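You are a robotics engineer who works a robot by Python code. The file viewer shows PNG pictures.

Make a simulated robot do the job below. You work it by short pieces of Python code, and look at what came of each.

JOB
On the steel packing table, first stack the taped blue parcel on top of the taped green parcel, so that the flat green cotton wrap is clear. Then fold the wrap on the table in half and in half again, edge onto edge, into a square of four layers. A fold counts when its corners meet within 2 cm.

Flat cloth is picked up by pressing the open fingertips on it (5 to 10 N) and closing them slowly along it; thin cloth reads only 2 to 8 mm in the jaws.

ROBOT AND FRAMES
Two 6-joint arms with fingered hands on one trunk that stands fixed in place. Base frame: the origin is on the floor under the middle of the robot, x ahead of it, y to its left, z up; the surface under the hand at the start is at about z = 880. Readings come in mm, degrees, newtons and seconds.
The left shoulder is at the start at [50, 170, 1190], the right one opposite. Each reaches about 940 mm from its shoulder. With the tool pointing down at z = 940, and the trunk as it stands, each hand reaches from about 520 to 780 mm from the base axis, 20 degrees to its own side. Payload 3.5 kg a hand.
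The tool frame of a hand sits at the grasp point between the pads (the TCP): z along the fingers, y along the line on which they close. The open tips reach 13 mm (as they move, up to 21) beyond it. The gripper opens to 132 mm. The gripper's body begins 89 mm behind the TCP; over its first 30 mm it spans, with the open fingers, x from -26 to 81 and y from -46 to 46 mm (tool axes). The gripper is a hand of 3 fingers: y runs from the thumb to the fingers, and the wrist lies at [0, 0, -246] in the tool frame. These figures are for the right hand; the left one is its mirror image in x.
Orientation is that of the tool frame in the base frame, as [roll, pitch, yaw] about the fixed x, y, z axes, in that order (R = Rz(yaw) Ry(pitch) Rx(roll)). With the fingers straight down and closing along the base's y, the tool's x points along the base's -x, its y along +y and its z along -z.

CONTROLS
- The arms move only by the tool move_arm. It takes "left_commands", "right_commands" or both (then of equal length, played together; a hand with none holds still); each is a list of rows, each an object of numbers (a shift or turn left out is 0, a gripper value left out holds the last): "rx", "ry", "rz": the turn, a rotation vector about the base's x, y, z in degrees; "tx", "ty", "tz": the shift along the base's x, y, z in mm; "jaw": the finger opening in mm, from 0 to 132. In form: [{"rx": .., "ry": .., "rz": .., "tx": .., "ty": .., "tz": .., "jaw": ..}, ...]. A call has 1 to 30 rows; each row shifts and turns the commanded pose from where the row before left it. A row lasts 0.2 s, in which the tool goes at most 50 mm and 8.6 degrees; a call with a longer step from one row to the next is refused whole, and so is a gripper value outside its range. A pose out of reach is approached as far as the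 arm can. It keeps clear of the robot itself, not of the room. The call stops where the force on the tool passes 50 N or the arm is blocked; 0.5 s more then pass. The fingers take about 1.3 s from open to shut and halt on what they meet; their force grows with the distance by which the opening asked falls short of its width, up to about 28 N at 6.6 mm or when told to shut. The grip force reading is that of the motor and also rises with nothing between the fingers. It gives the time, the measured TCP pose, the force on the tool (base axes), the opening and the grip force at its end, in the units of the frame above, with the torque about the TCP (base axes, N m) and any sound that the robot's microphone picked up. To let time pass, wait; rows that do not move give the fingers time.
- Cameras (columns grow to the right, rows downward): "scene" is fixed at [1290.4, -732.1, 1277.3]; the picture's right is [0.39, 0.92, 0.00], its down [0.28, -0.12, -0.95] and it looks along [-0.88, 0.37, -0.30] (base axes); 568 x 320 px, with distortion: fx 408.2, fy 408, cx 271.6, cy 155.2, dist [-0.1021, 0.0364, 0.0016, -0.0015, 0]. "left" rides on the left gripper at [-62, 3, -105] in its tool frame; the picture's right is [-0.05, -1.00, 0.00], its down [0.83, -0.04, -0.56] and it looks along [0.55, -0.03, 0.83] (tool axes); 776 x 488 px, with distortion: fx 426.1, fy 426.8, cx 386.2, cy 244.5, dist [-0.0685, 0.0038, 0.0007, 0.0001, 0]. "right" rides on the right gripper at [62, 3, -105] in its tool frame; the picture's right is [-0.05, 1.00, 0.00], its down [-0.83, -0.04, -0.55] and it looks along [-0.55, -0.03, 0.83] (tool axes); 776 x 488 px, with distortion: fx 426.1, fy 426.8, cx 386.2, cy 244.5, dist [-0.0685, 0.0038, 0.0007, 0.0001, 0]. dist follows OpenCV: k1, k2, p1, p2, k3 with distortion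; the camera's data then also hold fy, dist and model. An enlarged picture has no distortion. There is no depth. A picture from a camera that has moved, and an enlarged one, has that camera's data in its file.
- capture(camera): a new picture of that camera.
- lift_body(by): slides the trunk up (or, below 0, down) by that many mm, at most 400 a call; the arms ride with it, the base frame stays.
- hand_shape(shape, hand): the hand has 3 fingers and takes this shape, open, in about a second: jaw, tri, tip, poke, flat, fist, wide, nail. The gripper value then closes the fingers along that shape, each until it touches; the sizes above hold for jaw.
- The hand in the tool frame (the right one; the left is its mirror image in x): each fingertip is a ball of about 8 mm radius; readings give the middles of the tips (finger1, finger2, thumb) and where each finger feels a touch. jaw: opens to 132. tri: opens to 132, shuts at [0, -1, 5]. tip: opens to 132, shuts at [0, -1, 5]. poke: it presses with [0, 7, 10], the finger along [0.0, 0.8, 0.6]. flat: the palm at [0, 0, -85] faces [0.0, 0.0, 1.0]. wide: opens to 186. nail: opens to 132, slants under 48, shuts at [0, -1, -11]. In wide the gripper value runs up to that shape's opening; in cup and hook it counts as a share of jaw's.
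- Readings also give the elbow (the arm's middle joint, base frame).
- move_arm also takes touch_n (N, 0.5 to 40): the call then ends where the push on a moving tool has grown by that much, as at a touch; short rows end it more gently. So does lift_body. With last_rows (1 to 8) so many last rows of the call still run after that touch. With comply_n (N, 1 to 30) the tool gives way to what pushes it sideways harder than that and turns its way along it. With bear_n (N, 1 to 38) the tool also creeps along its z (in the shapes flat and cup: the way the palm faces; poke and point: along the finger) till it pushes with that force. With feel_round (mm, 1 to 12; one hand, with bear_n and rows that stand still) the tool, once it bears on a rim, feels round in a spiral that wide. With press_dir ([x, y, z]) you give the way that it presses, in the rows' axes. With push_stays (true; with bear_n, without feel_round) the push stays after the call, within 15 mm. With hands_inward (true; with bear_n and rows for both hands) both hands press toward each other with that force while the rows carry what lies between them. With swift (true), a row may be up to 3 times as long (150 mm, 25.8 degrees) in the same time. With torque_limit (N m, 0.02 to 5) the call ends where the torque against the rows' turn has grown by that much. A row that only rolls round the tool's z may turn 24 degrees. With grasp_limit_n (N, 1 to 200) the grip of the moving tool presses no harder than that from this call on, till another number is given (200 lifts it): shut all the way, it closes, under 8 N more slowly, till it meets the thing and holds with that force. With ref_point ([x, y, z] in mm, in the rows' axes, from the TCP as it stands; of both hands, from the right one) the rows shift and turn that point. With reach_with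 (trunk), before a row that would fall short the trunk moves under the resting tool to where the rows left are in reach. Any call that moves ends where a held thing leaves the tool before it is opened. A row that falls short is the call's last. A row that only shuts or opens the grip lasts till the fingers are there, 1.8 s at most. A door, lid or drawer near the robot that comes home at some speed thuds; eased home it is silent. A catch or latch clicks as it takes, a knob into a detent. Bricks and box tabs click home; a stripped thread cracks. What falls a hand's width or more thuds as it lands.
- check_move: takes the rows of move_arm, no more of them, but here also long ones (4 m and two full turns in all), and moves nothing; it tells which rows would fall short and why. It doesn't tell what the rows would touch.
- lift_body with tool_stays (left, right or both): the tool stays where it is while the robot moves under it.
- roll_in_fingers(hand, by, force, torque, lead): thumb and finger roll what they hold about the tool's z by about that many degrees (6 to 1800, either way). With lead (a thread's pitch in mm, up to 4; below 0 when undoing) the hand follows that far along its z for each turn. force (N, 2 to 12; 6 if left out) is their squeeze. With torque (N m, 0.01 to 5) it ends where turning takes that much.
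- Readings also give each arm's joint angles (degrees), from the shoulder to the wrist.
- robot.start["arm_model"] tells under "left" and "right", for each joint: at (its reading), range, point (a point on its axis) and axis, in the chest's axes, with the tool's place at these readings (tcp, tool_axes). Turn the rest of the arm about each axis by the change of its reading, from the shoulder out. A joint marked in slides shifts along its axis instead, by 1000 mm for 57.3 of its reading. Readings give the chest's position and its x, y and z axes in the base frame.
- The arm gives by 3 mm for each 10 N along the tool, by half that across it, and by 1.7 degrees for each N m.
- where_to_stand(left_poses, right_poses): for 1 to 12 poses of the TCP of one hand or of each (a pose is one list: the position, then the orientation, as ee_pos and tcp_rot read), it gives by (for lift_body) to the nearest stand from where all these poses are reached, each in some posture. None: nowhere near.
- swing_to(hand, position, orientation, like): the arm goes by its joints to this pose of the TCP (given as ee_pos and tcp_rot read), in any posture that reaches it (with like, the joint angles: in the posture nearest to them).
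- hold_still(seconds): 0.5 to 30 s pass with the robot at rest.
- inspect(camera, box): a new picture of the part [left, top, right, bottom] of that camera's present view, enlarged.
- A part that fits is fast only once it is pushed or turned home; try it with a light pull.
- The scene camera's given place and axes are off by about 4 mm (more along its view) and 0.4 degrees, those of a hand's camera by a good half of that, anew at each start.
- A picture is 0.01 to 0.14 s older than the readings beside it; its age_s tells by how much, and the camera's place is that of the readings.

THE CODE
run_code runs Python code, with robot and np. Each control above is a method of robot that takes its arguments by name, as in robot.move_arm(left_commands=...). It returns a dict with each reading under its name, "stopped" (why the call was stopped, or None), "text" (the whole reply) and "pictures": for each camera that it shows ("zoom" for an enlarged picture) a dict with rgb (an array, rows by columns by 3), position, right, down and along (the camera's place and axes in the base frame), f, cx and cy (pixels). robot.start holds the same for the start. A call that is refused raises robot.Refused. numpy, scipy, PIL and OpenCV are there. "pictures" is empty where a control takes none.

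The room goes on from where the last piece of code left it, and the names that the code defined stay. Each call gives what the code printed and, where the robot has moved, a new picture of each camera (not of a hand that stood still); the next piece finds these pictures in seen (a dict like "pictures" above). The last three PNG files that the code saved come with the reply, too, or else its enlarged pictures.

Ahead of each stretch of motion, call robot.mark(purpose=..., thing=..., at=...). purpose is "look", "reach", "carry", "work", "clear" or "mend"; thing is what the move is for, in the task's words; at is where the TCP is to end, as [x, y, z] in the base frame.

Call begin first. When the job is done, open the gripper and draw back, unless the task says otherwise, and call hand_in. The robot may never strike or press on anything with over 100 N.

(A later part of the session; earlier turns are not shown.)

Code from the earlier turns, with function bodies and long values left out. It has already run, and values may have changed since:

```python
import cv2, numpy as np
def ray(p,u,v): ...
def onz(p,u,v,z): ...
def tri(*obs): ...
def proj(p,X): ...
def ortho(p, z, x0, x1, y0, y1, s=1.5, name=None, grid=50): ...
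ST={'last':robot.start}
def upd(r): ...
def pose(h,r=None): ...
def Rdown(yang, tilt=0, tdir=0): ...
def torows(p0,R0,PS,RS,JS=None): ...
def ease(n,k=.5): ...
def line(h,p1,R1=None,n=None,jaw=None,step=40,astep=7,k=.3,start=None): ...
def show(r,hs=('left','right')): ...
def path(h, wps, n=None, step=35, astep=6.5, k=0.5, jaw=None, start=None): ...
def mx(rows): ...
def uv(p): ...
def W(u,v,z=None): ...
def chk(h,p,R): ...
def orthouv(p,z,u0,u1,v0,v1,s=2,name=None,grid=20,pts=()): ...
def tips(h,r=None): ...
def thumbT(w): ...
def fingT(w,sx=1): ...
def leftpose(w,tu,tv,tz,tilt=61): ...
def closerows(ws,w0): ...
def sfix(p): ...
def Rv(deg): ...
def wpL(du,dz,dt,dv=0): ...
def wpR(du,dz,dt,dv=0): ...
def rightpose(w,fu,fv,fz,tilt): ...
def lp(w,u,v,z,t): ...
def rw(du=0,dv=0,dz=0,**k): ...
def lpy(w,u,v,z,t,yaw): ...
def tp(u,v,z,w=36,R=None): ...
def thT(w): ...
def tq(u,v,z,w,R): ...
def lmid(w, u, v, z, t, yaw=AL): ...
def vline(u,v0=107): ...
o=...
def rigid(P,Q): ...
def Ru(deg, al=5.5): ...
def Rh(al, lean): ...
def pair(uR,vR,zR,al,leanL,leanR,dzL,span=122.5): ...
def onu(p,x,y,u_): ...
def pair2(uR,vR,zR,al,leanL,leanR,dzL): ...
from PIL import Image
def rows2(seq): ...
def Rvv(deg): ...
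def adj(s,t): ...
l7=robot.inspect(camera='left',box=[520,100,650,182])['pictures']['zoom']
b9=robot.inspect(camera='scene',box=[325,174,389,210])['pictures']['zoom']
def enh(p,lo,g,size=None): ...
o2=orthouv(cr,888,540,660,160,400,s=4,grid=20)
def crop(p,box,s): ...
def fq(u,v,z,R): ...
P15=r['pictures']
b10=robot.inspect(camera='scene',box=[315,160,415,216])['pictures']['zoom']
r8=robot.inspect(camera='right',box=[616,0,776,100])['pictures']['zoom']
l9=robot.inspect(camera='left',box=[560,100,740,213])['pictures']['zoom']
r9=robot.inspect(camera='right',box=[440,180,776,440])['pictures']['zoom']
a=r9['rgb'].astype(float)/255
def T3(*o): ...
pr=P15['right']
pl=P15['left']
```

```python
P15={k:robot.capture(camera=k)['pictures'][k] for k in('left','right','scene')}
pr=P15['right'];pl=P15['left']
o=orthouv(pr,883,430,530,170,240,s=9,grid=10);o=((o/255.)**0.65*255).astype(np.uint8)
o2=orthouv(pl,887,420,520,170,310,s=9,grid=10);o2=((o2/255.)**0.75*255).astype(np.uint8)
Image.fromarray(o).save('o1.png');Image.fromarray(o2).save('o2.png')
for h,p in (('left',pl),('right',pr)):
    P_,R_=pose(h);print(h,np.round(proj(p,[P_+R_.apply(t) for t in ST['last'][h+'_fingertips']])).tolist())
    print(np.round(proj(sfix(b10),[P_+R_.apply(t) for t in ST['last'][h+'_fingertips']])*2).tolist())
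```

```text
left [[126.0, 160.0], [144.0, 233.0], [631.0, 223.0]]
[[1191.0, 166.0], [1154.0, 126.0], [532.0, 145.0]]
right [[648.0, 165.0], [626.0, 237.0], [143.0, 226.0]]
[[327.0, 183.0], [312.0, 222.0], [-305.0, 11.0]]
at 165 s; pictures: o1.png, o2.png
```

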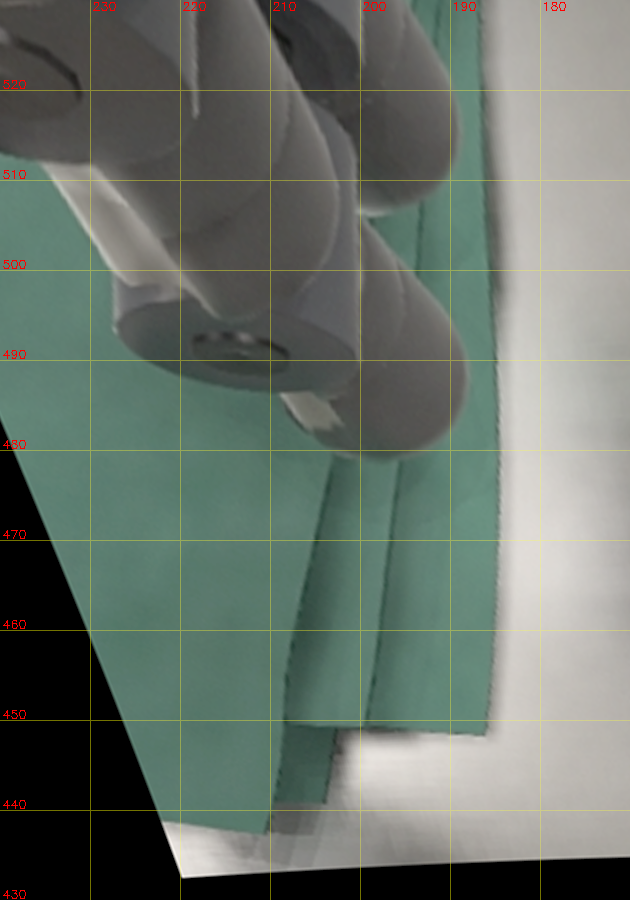

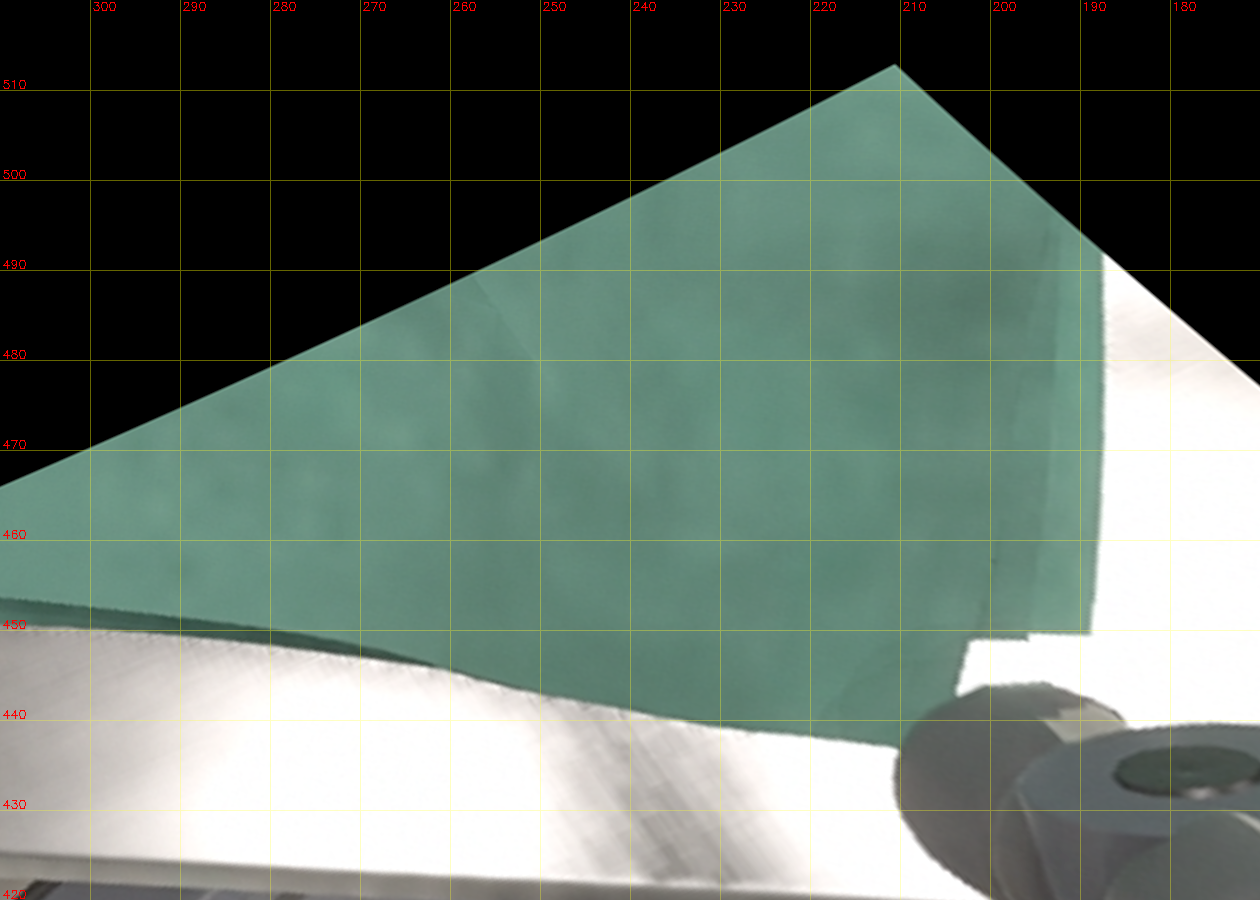

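```python
tL=tips('left');tR=tips('right')
dL=np.array([441.8,224.5,896])-tL[2]; dR=np.array([480.5,181.8,893.5])-tR[:2].mean(0)
L=[rw(dL[0]*.8,dL[1]*.8,dL[2]*.6),rw(dL[0]*.2,dL[1]*.2,dL[2]*.4)]
R=[rw(dR[0]*.8,dR[1]*.8,dR[2]*.6),rw(dR[0]*.2,dR[1]*.2,dR[2]*.4)]
robot.mark(purpose='mend',thing='green cotton wrap: hold the inner corner and press on the outer margin',at=[float(x) for x in pose('right')[0]+W(*dR)])
r=upd(robot.move_arm(left_commands=L,right_commands=R));print(r['stopped'],r['left_wrist_force'],r['right_wrist_force'])
print(np.round(tips('left')[2],1),np.round(tips('right')[:2],1))
r=upd(robot.move_arm(left_commands=[rw()]*5,right_commands=[rw()]*5,bear_n=3,press_dir=[0,0,-1],push_stays=True));show(r)
print(np.round(tips('left')[2],1),np.round(tips('right')[:2],1))
def look3(tag):
    global rz_,lz_,sz_
    rz_=robot.inspect(camera='right',box=[576,0,776,200])['pictures']['zoom']
    lz_=robot.inspect(camera='left',box=[500,120,776,294])['pictures']['zoom']
    sz_=robot.inspect(camera='scene',box=[322,168,402,213])['pictures']['zoom']
    g=lambda p,e:Image.fromarray(((p['rgb']/255.)**e*255).astype(np.uint8))
    g(rz_,.65).save('r.png');g(lz_,.75).save('l.png');g(sz_,.9).resize((1136,638),Image.LANCZOS).save('z.png')
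look3('a')
```

```text
None [0.3, 0.6, -0.1] [0.6, 0.8, -0.9]
[441.5 224.4 904.9] [[473.5 185.  908.7]
 [497.9 185.7 908.1]]
t 166.6 stopped None
left ee_pos=[506.6, -58.4, 904.2] tcp_rot=[180.0, 0.0, 157.9] wrist_force=[0.5, 0.6, -0.1] opening=131.4 finger_force=0.0 fingertips=[[-11.9, 74.1, 5.8], [11.8, 74.0, 4.6], [-0.5, -74.9, 3.9]] joint angles=[-26.6, 85.5, 0.0, 5.2, -0.1, -85.4, 94.6]
right ee_pos=[438.6, -240.5, 925.0] tcp_rot=[-168.3, -0.4, 139.7] wrist_force=[0.3, 0.6, -0.1] opening=131.7 finger_force=0.2 fingertips=[[12.1, 74.3, 4.6], [-12.3, 74.4, 5.0], [0.1, -74.5, 4.1]] joint angles=[4.4, 86.7, 0.0, 0.2, -9.4, -93.8, -54.2]
left_mean force [-0.13, 0.02, 0.17]
left_still pressing with 3
right_mean force [0.03, -0.04, -0.17]
right_still pressing with 3
left joints allow a turn about the tool's z of [260.0, -70.0]
right joints allow a turn about the tool's z of [220.0, -110.0]
[441.9 224.5 900.3] [[472.8 185.3 905.5]
 [497.2 186.  904.9]]
at 167 s; pictures: scene, right, left, r.png, l.png, z.png
```

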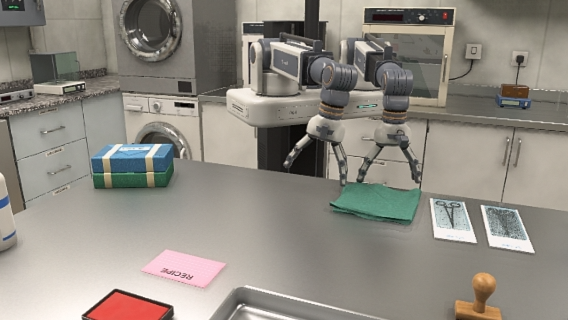

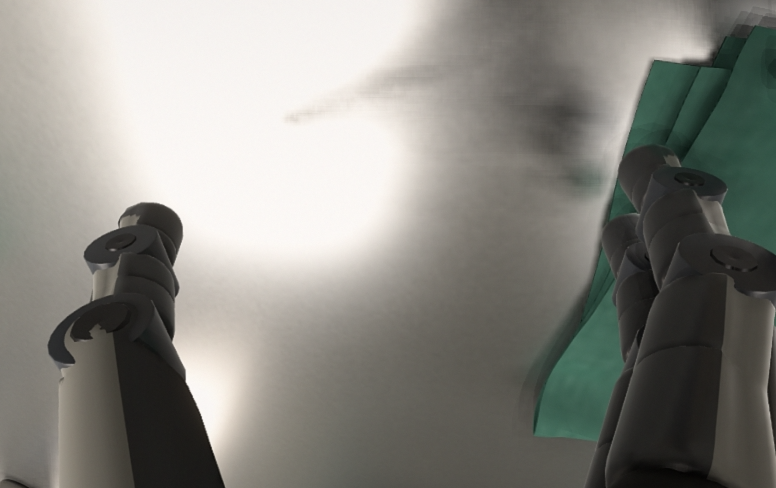

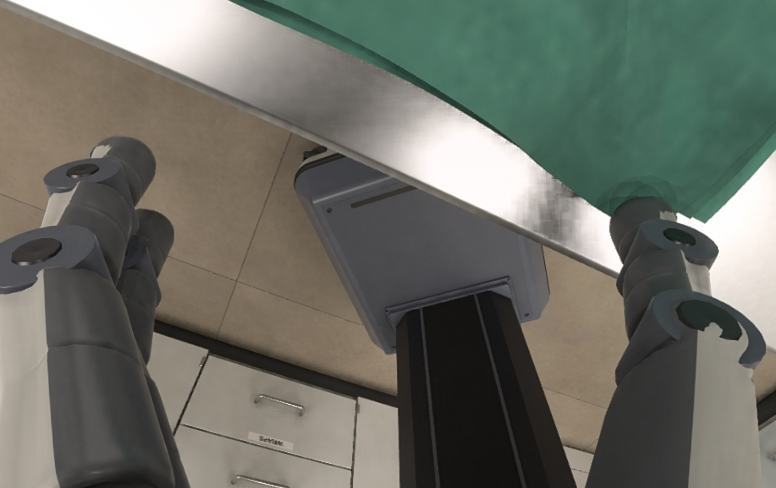

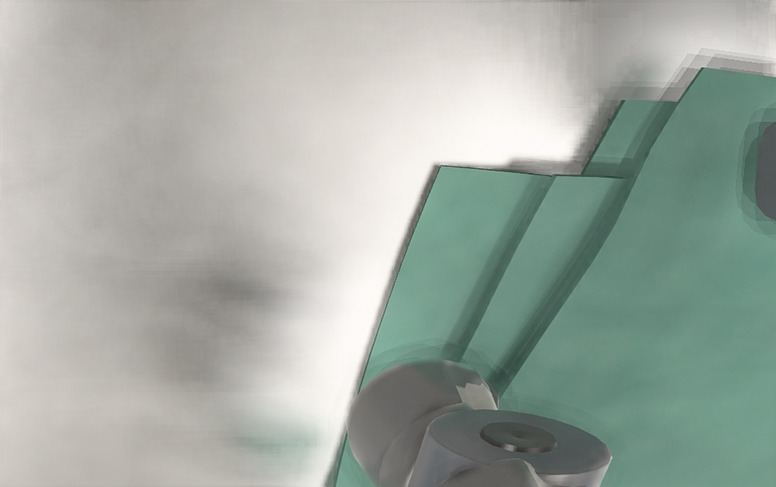

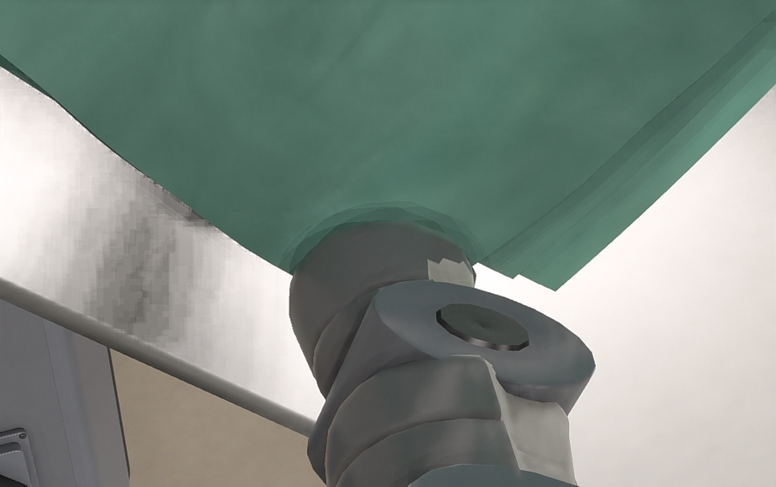

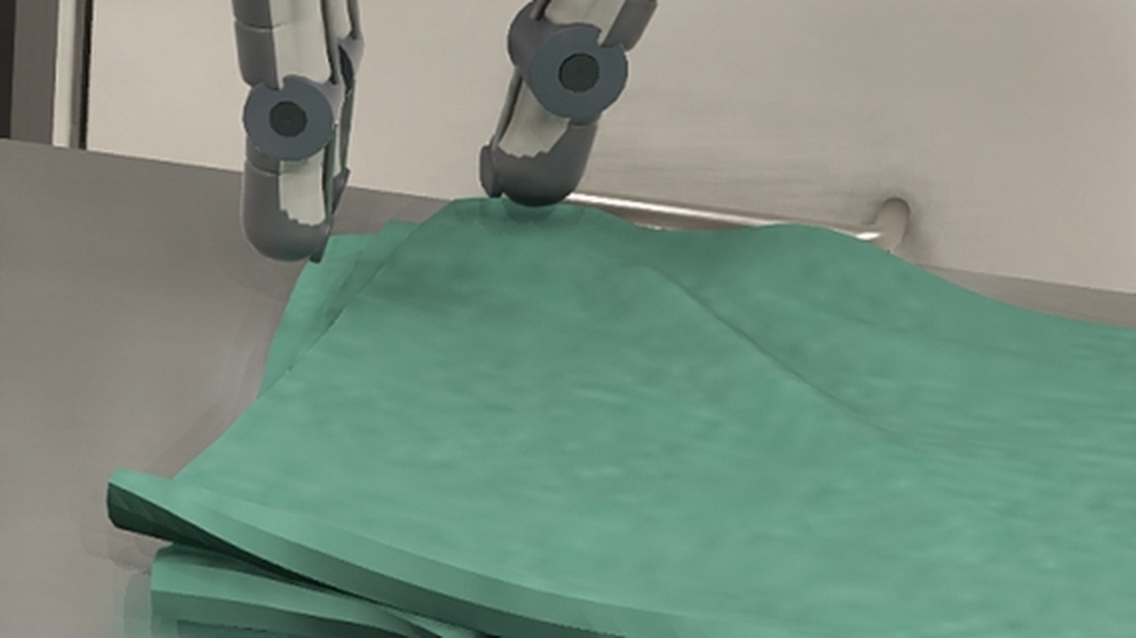

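```python
r=upd(robot.hold_still(seconds=0.5)) if False else ST['last']
for ln,t in [(12,0),(14,1.5),(15,2),(16,2.5)]:
    Rn=Rvv(t)*Rh(2,ln);tg=fq(481,181.3,887,Rn)
    wr=uv(tg[0]+Rn.apply([0,0,-246]))
    print(ln,t,np.round(wr),round(float(np.linalg.norm(wr-np.array([151,-94,1191]))),1),robot.check_move(right_commands=line('right',tg[0],tg[1],n=2))['text'][:260])
```

```text
12 0 [ 482.  161. 1148.] 419.7 right hand would fall short: row 2 (row 2: joint 3 at its end (1 is at the shoulder); short by 10.0 mm and 0.0 degrees; the last pose is in reach with the trunk moved by -150.0 mm; with reach_with the robot looks for a place from which the rows are in reach)
r
14 1.5 [ 488.  170. 1148.] 430.4 every row is in reach
right fingertips at the last pose, as now bent (base frame): [[470.0, -179.0, 886.0], [488.0, -194.0, 885.0], [388.0, -298.0, 923.0]]
15 2 [ 490.  175. 1148.] 434.8 every row is in reach
right fingertips at the last pose, as now bent (base frame): [[470.0, -179.0, 886.0], [488.0, -194.0, 885.0], [388.0, -298.0, 926.0]]
16 2.5 [ 492.  179. 1148.] 439.3 every row is in reach
right fingertips at the last pose, as now bent (base frame): [[470.0, -179.0, 886.0], [488.0, -194.0, 885.0], [389.0, -298.0, 928.0]]
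at 167 s; pictures: scene
```

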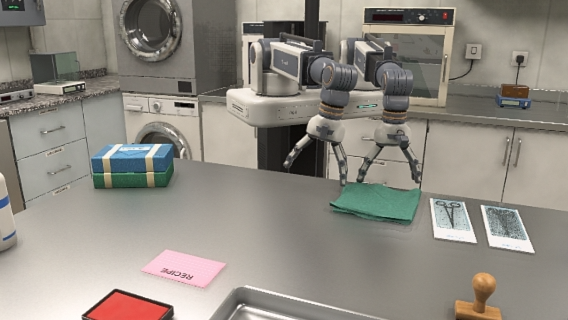

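```python
RRf=Rvv(0.5)*Rh(2,15);tg=fq(481,181.5,893,RRf)
R=line('right',tg[0],tg[1],n=2)
L=[rw(0,0,-2),rw(0,0,-2.5)]
r=upd(robot.move_arm(left_commands=L,right_commands=R));print(r['stopped'],r['left_wrist_force'],r['right_wrist_force'])
print(np.round(tips('left')[2],1),np.round(tips('right')[:2],1).tolist())
tR=tips('right')[:2].mean(0)
if abs(tR[1]-181.5)<2 and abs(tR[0]-481)<3:
    r=upd(robot.move_arm(left_commands=[rw()]*7,right_commands=[rw()]*7,bear_n=3,press_dir=[0,0,-1],push_stays=True));show(r)
    print(np.round(tips('left')[2],1),np.round(tips('right')[:2],1).tolist())
look3('a')
```

```text
None [-0.3, -0.1, -0.1] [-0.2, 0.9, -0.3]
[440.6 224.6 894.8] [[468.1, 181.4, 891.9], [492.4, 182.3, 891.2]]
t 169.3 stopped None
left ee_pos=[505.2, -58.3, 895.2] tcp_rot=[-179.8, 0.1, 158.0] wrist_force=[1.3, 0.1, 2.3] opening=131.8 finger_force=0.1 fingertips=[[-11.9, 74.1, 5.8], [11.8, 74.0, 4.6], [0.4, -76.8, 4.2]] joint angles=[-26.5, 84.3, 0.0, 5.2, 0.2, -84.2, 94.5]
right ee_pos=[434.5, -239.7, 911.5] tcp_rot=[-165.1, -0.6, 140.4] wrist_force=[0.6, -0.4, 2.2] opening=131.7 finger_force=0.0 fingertips=[[12.1, 74.3, 4.6], [-12.3, 74.4, 5.0], [0.1, -74.5, 4.1]] joint angles=[2.9, 84.7, 0.0, 0.5, -11.6, -94.1, -53.1]
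left_mean force [-0.09, 0.03, 0.76]
left_still pressing with 3
right_mean force [-0.07, -0.08, 1.09]
right_still pressing with 3
left joints allow a turn about the tool's z of [260.0, -70.0]
right joints allow a turn about the tool's z of [220.0, -120.0]
[440.7 221.6 891.3] [[468.3, 181.8, 888.1], [492.7, 182.8, 887.4]]
at 169 s; pictures: scene, right, left, r.png, l.png, z.png
```

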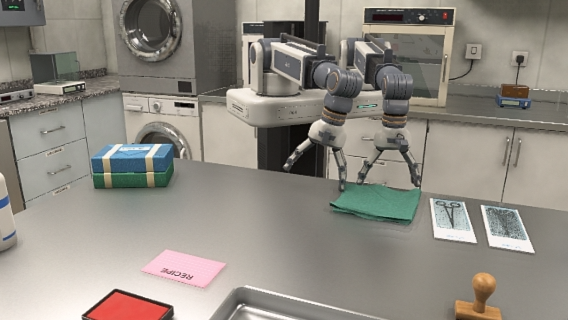

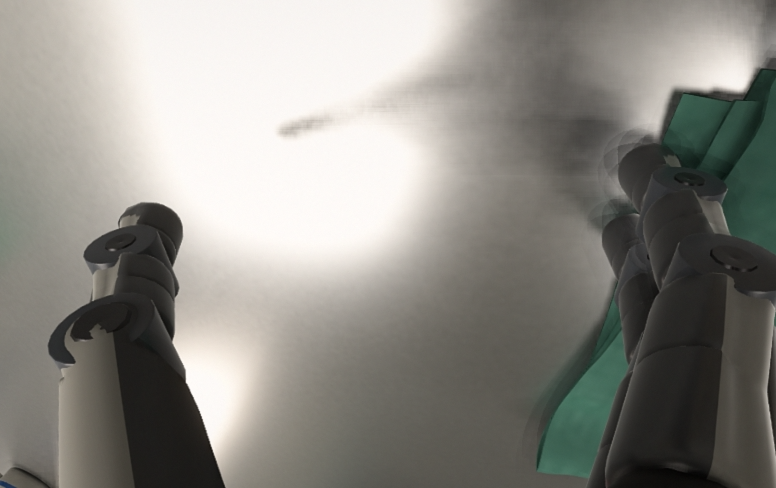

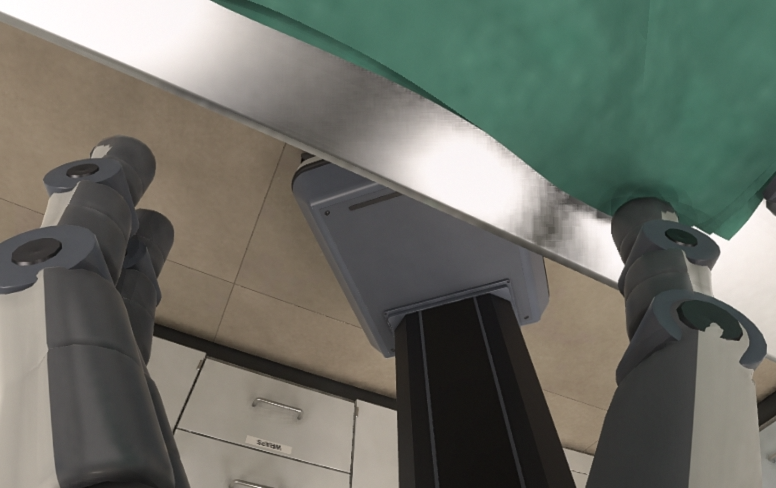

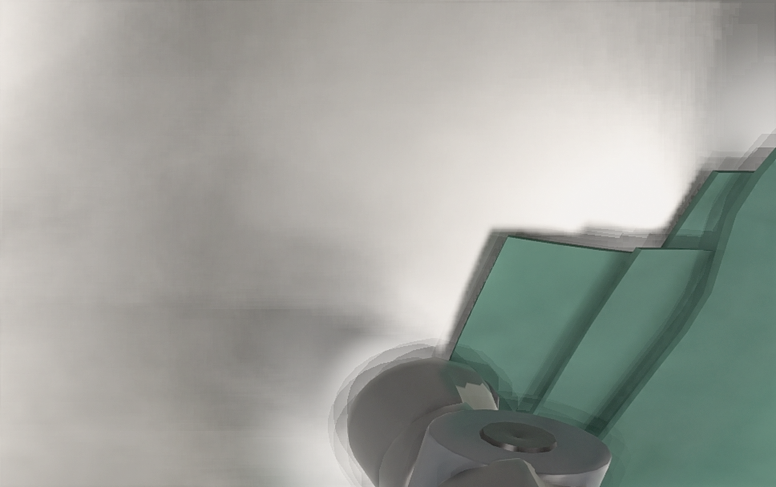

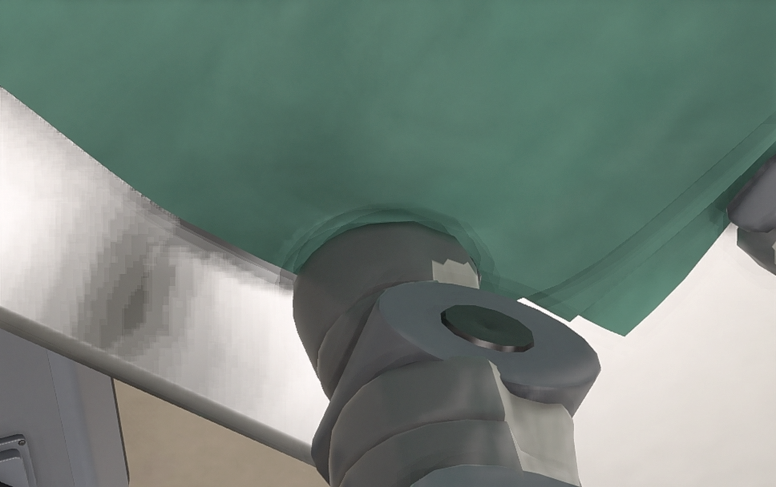

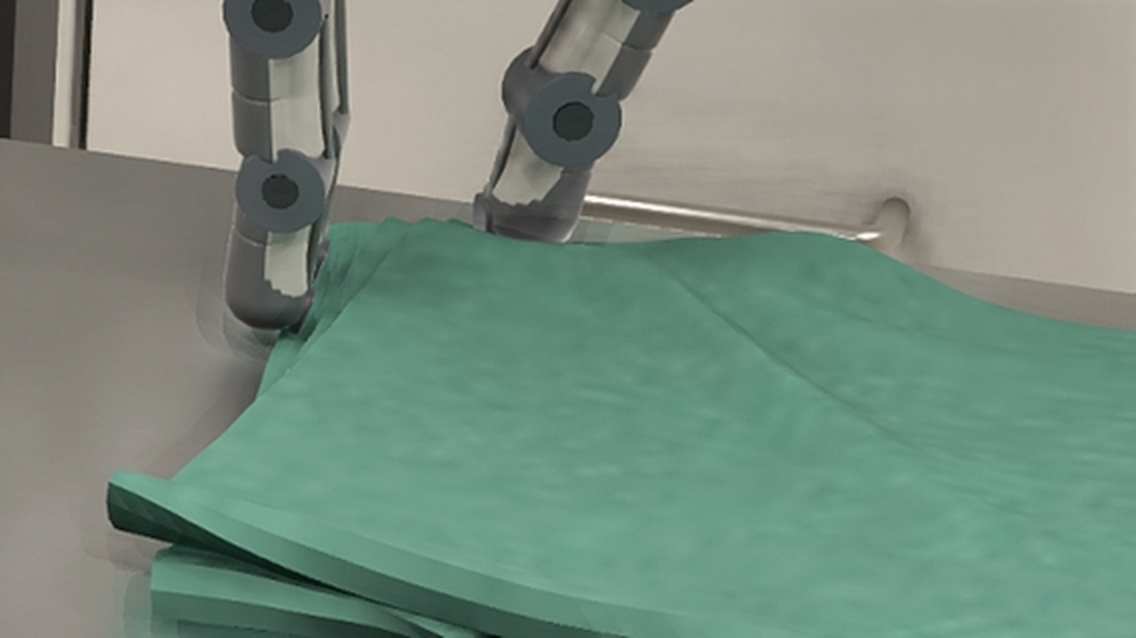

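```python
robot.mark(purpose='mend',thing='green cotton wrap: draw the outer corners onto the inner ones',at=[float(x) for x in pose('left')[0]+W(1.5,-10,0)])
r=upd(robot.move_arm(left_commands=[rw(.3,-2),rw(.5,-3),rw(.4,-3),rw(.3,-2)],bear_n=3,press_dir=[0,0,-1],push_stays=True));show(r)
print(np.round(tips('left')[2],1),np.round(tips('right')[:2],1).tolist())
look3('b')
```

```text
t 170.7 stopped None
left ee_pos=[500.3, -68.1, 893.7] tcp_rot=[-179.7, 0.1, 158.0] wrist_force=[0.3, 0.5, 2.3] opening=130.9 finger_force=0.0 fingertips=[[-11.9, 74.1, 5.8], [11.8, 74.0, 4.6], [-0.2, -75.5, 4.5]] joint angles=[-27.6, 84.3, 0.0, 5.1, 0.3, -84.1, 95.6]
right ee_pos=[434.2, -239.5, 911.4] tcp_rot=[-165.2, -0.5, 140.3] wrist_force=[-0.4, -1.0, 3.1] opening=131.7 finger_force=0.1 fingertips=[[12.1, 74.3, 4.6], [-12.3, 74.4, 5.0], [0.1, -74.5, 4.1]] joint angles=[3.0, 84.7, 0.0, 0.4, -11.5, -94.0, -53.1]
left_still pressing with 3
right_still pressing with 3
left joints allow a turn about the tool's z of [260.0, -70.0]
[443.7 212.5 889.6] [[468.1, 181.8, 888.1], [492.5, 182.8, 887.5]]
at 171 s; pictures: scene, left, r.png, l.png, z.png
```

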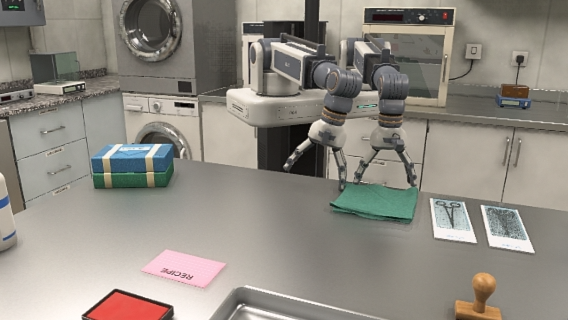

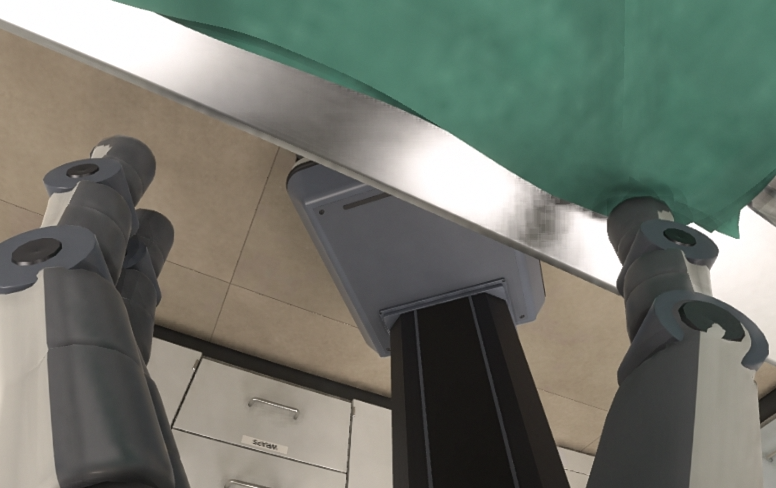

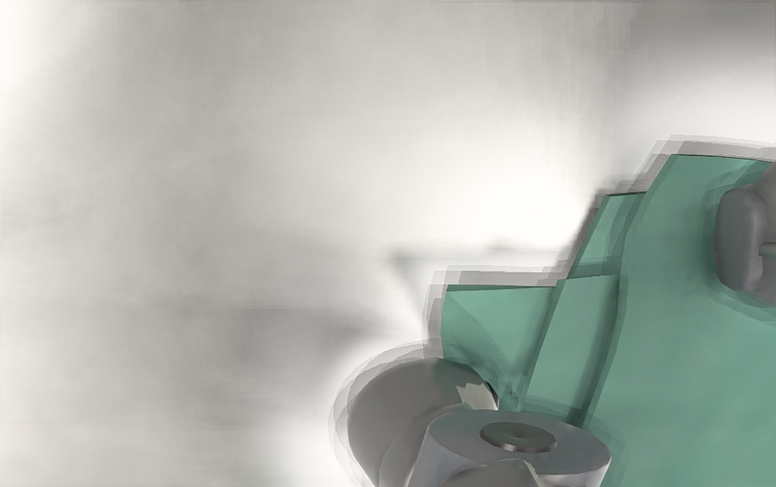

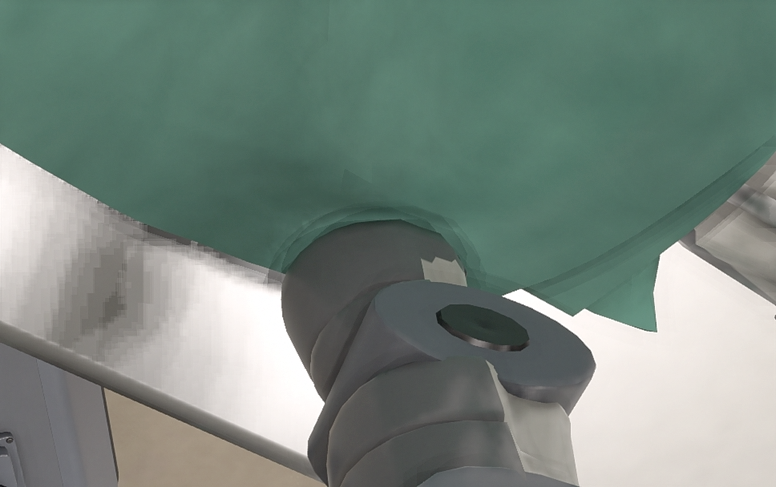

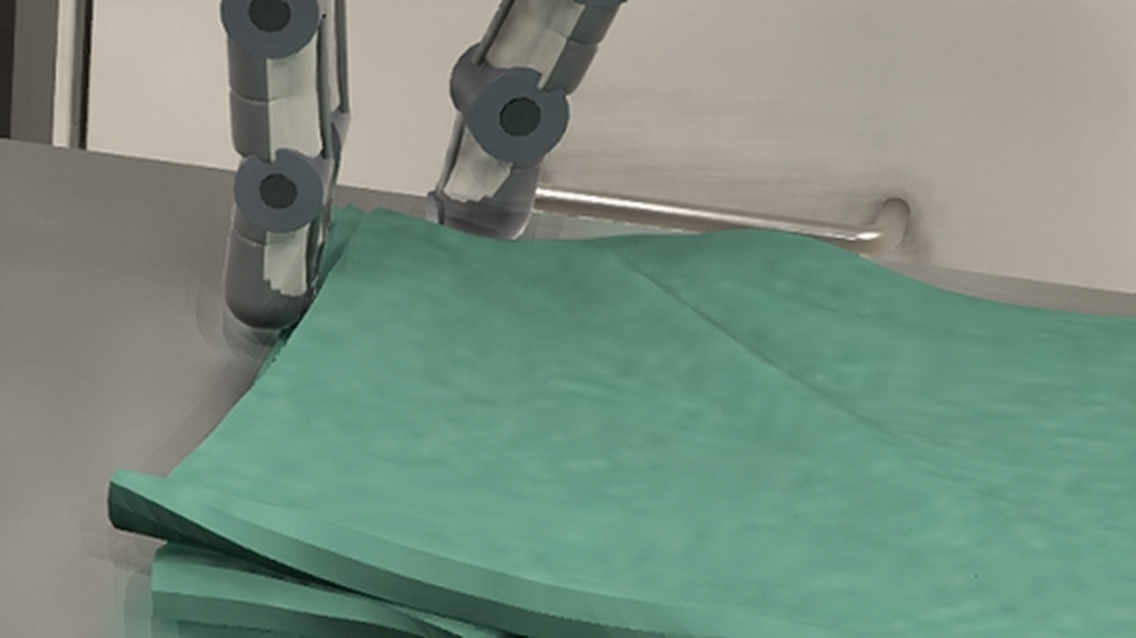

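```python
print('C',T3((rz_,446,286),(lz_,656,331)))
print('D',T3((rz_,567,280),(lz_,573,316),(sfix(sz_),349/2,206/2)),T3((rz_,567,280),(lz_,573,316)))
print('A',T3((rz_,673,154),(sfix(sz_),377/2,210/2)))
print('B',np.round(uv(onz(rz_,609,194,883)),1))
r10=robot.inspect(camera='right',box=[630,50,776,170])['pictures']['zoom']
Image.fromarray(((r10['rgb']/255.)**.6*255).astype(np.uint8)).save('r.png')
s10_=robot.inspect(camera='scene',box=[315,172,435,240])['pictures']['zoom']
Image.fromarray(s10_['rgb']).resize((1136,638),Image.LANCZOS).save('z.png')
l10=robot.inspect(camera='left',box=[120,0,620,240])['pictures']['zoom']
Image.fromarray(((l10['rgb']/255.)**.7*255).astype(np.uint8)).save('l.png')
```

```text
C (array([452.9, 178.7, 890.8]), [1.4, 1.4])
D (array([451.3, 190. , 890.3]), [1.4, 1.2, 1.0]) (array([451.1, 190.2, 891.5]), [1.1, 1.1])
A (array([438.4, 195.5, 885.2]), [2.3, 2.3])
B [442.5 194.6 883. ]
at 171 s; pictures: r.png, z.png, l.png
```

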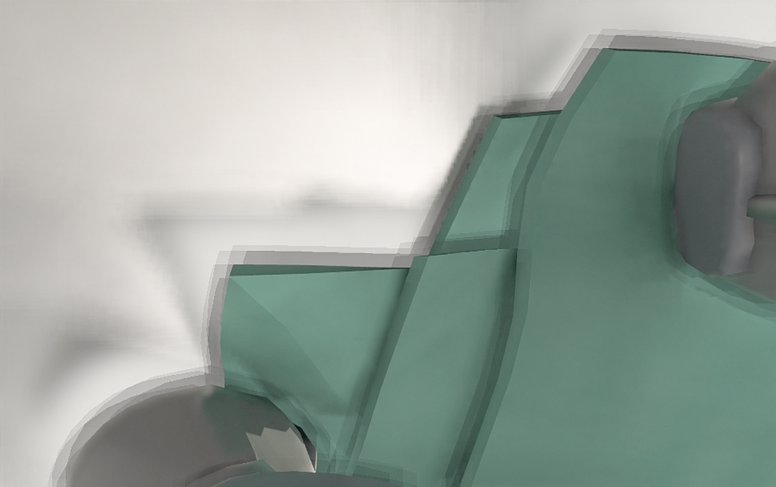

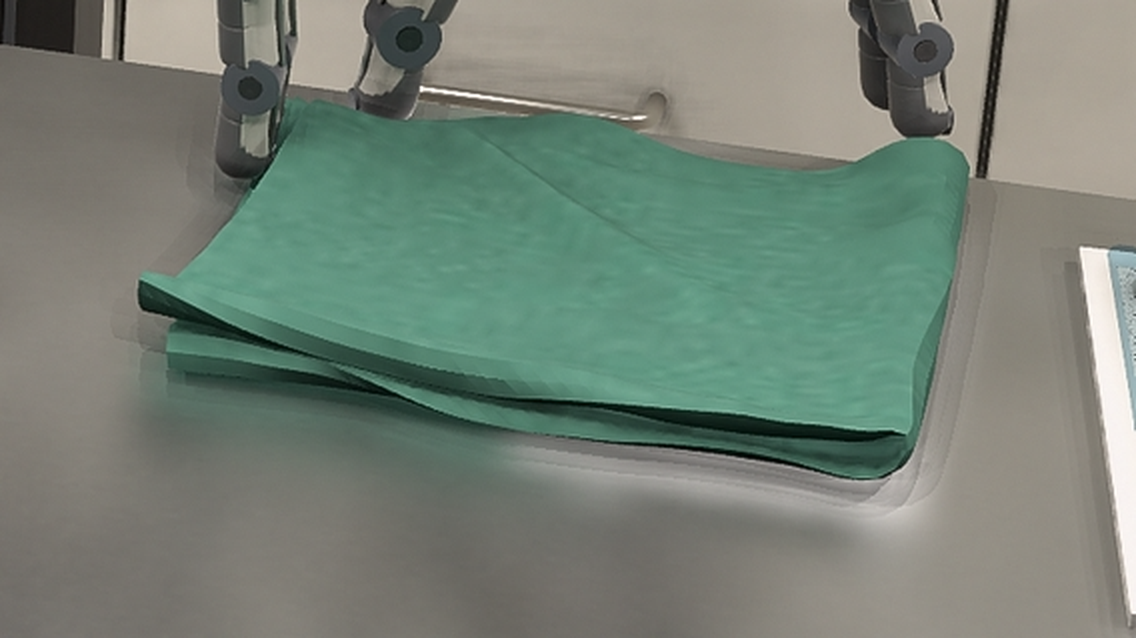

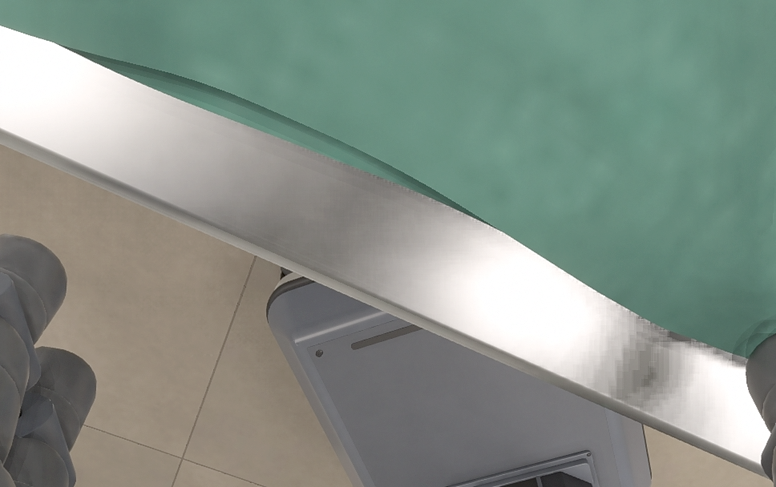

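```python
RL2=Rh(-5,-1.0)
hL=tq(443,214,917,120,RL2)
pL0,RL0=pose('left');pR0,RR0=pose('right')
L=[rw(0,0,0),rw(0,0,9)]+path('left',[(pL0+[0,0,26],RL0),hL],n=5,jaw=[132,128,120,120,120],start=(pL0+[0,0,9],RL0))
R=[rw(0,0,6),rw(1,-1,10),rw(3,1,9),rw(3,3,6),rw(1,1,2),rw(),rw()]
print(mx(L),mx(R));ck=robot.check_move(left_commands=L,right_commands=R)['text'];print(ck[:200])
if 'every row is in reach' in ck:
    robot.mark(purpose='mend',thing='green cotton wrap: set the left hand across corner and crease',at=[float(x) for x in hL[0]])
    r=upd(robot.move_arm(left_commands=L,right_commands=R));show(r)
    print(np.round(tips('left'),1).tolist(),np.round(tips('right')[:2],1).tolist())
    print([k for k in r if k.startswith('left')])
    look3('c')
    sw_=robot.inspect(camera='scene',box=[315,172,435,240])['pictures']['zoom']
    Image.fromarray(sw_['rgb']).resize((1136,638),Image.LANCZOS).save('z.png')
```

```text
(7, np.float64(17.30017058318878), np.float64(7.148797442271178)) (7, np.float64(10.099498931135148), np.float64(0.0))
every row is in reach
left fingertips at the last pose, as now bent (base frame): [[585.0, -46.0, 918.0], [569.0, -29.0, 918.0], [468.0, -140.0, 916.0]]
right fingertips at the last pose, as now bent 
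t 172.6 stopped None
left ee_pos=[523.7, -88.6, 922.5] tcp_rot=[178.6, -0.1, 132.9] wrist_force=[0.4, 0.1, -0.5] opening=117.7 finger_force=0.1 fingertips=[[-12.2, 67.2, 6.0], [11.6, 66.7, 6.6], [0.2, -66.3, 4.8]] joint angles=[-29.4, 87.7, 0.0, 6.7, -1.3, -87.3, 72.2]
right ee_pos=[442.0, -241.2, 943.7] tcp_rot=[-164.9, -0.5, 140.4] wrist_force=[0.0, -0.4, -0.1] opening=131.7 finger_force=0.2 fingertips=[[12.1, 74.3, 4.6], [-12.1, 74.3, 5.9], [0.1, -74.5, 4.1]] joint angles=[3.1, 88.9, 0.0, 0.9, -11.9, -98.3, -54.3]
left joints allow a turn about the tool's z of [240.0, -100.0]
right joints allow a turn about the tool's z of [220.0, -110.0]
[[467.2, 349.7, 918.1], [443.5, 351.4, 917.6], [442.7, 217.9, 916.1]] [[474.9, 185.6, 920.0], [499.1, 186.3, 918.5]]
['left_ee_pos', 'left_tcp_rot', 'left_wrist_force', 'left_moment', 'left_opening', 'left_finger_force', 'left_shape', 'left_fingertips', 'left_joint angles', 'left_elbow', "left joints allow a turn about the tool's z of"]
at 173 s; pictures: scene, right, left, r.png, l.png, z.png
```

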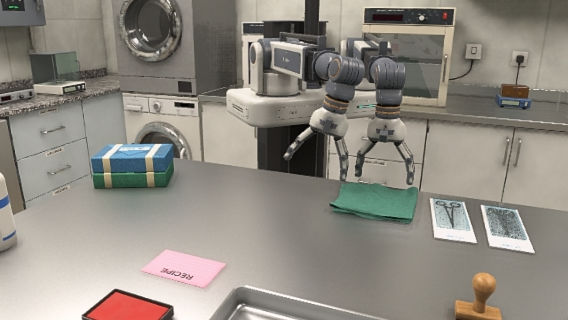

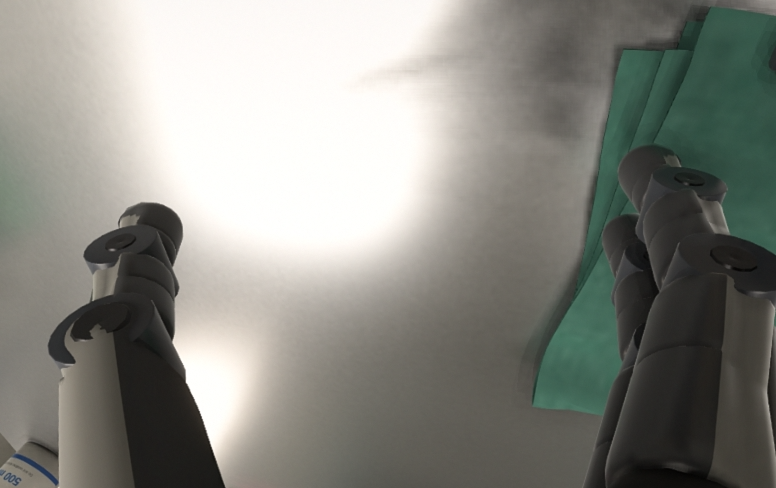

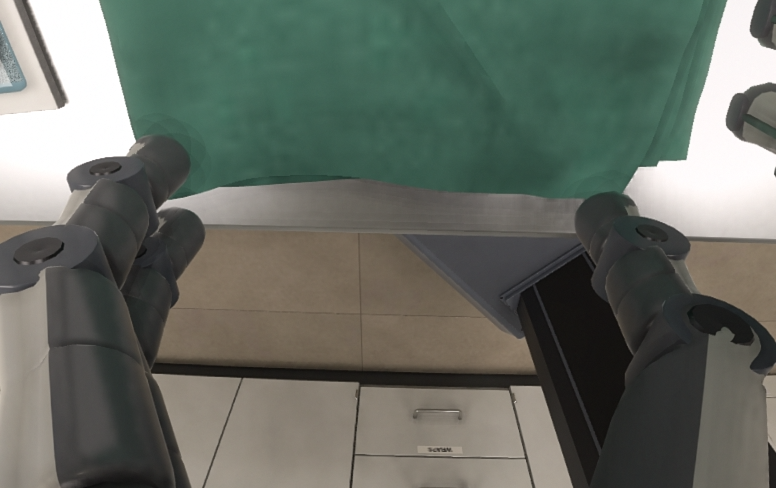

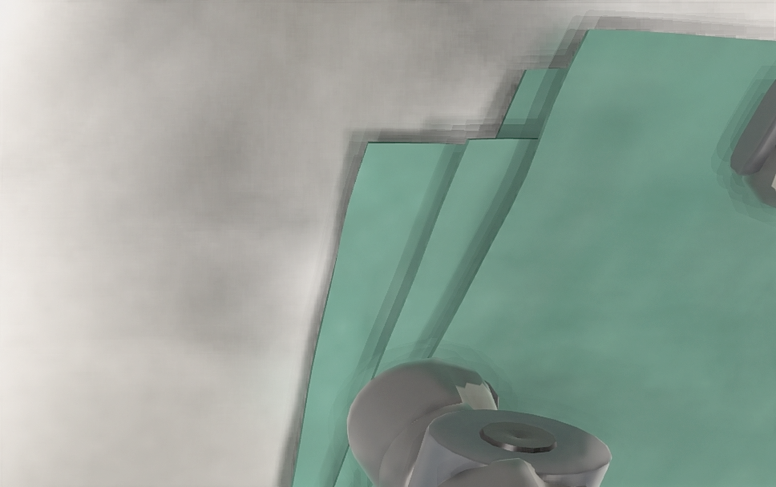

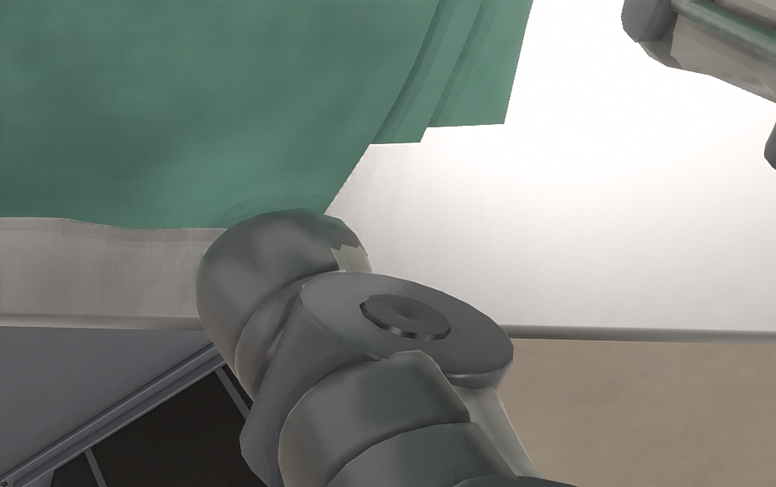

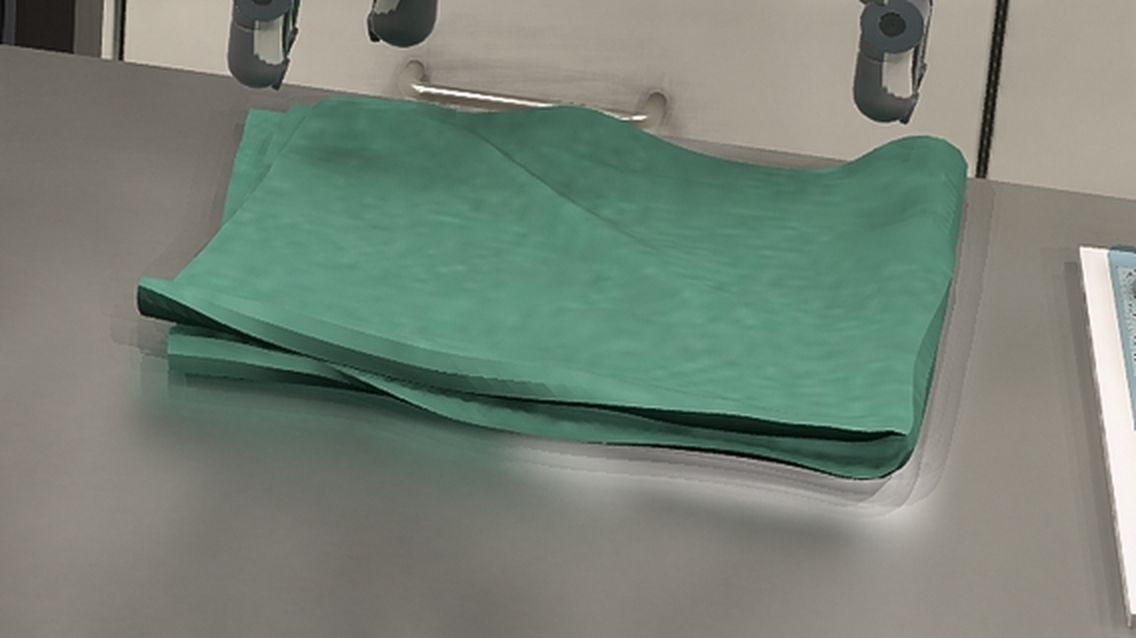

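```python
s11=robot.inspect(camera='scene',box=[325,174,389,210])['pictures']['zoom']
Image.fromarray(s11['rgb']).resize((1136,638),Image.LANCZOS).save('z.png')
print('C',T3((rz_,369,142),(lz_,505,124)),T3((rz_,369,142),(lz_,505,124),(sfix(sw_),124,55)))
print('D',T3((rz_,469,139),(lz_,419,142)),T3((rz_,469,139),(lz_,419,142),(sfix(sw_),145.5,53)))
for z_ in (887,888.5,890): print('A',np.round(uv(onz(rz_,589,29,z_)),1))
for z_ in (882,883.5): print('B',np.round(uv(onz(rz_,526,69,z_)),1))
pl=seen['left'];o2=orthouv(pl,886,420,500,160,390,s=6,grid=10);o2=((o2/255.)**0.75*255).astype(np.uint8);Image.fromarray(o2).save('o2.png')
l11=robot.inspect(camera='left',box=[100,90,440,250])['pictures']['zoom']
Image.fromarray(((l11['rgb']/255.)**.7*255).astype(np.uint8)).save('l.png')
```

```text
C (array([451.1, 176.7, 889.3]), [1.1, 1.1]) (array([451.1, 176.3, 885.7]), [1.8, 2.2, 1.8])
D (array([449.9, 188.3, 891.3]), [0.9, 0.9]) (array([449.9, 188.1, 887.9]), [1.6, 2.0, 1.7])
A [436.8 199.3 887. ]
A [436.8 198.8 888.5]
A [436.7 198.2 890. ]
B [441.7 195.5 882. ]
B [441.6 195.  883.5]
at 173 s; pictures: z.png, o2.png, l.png
```

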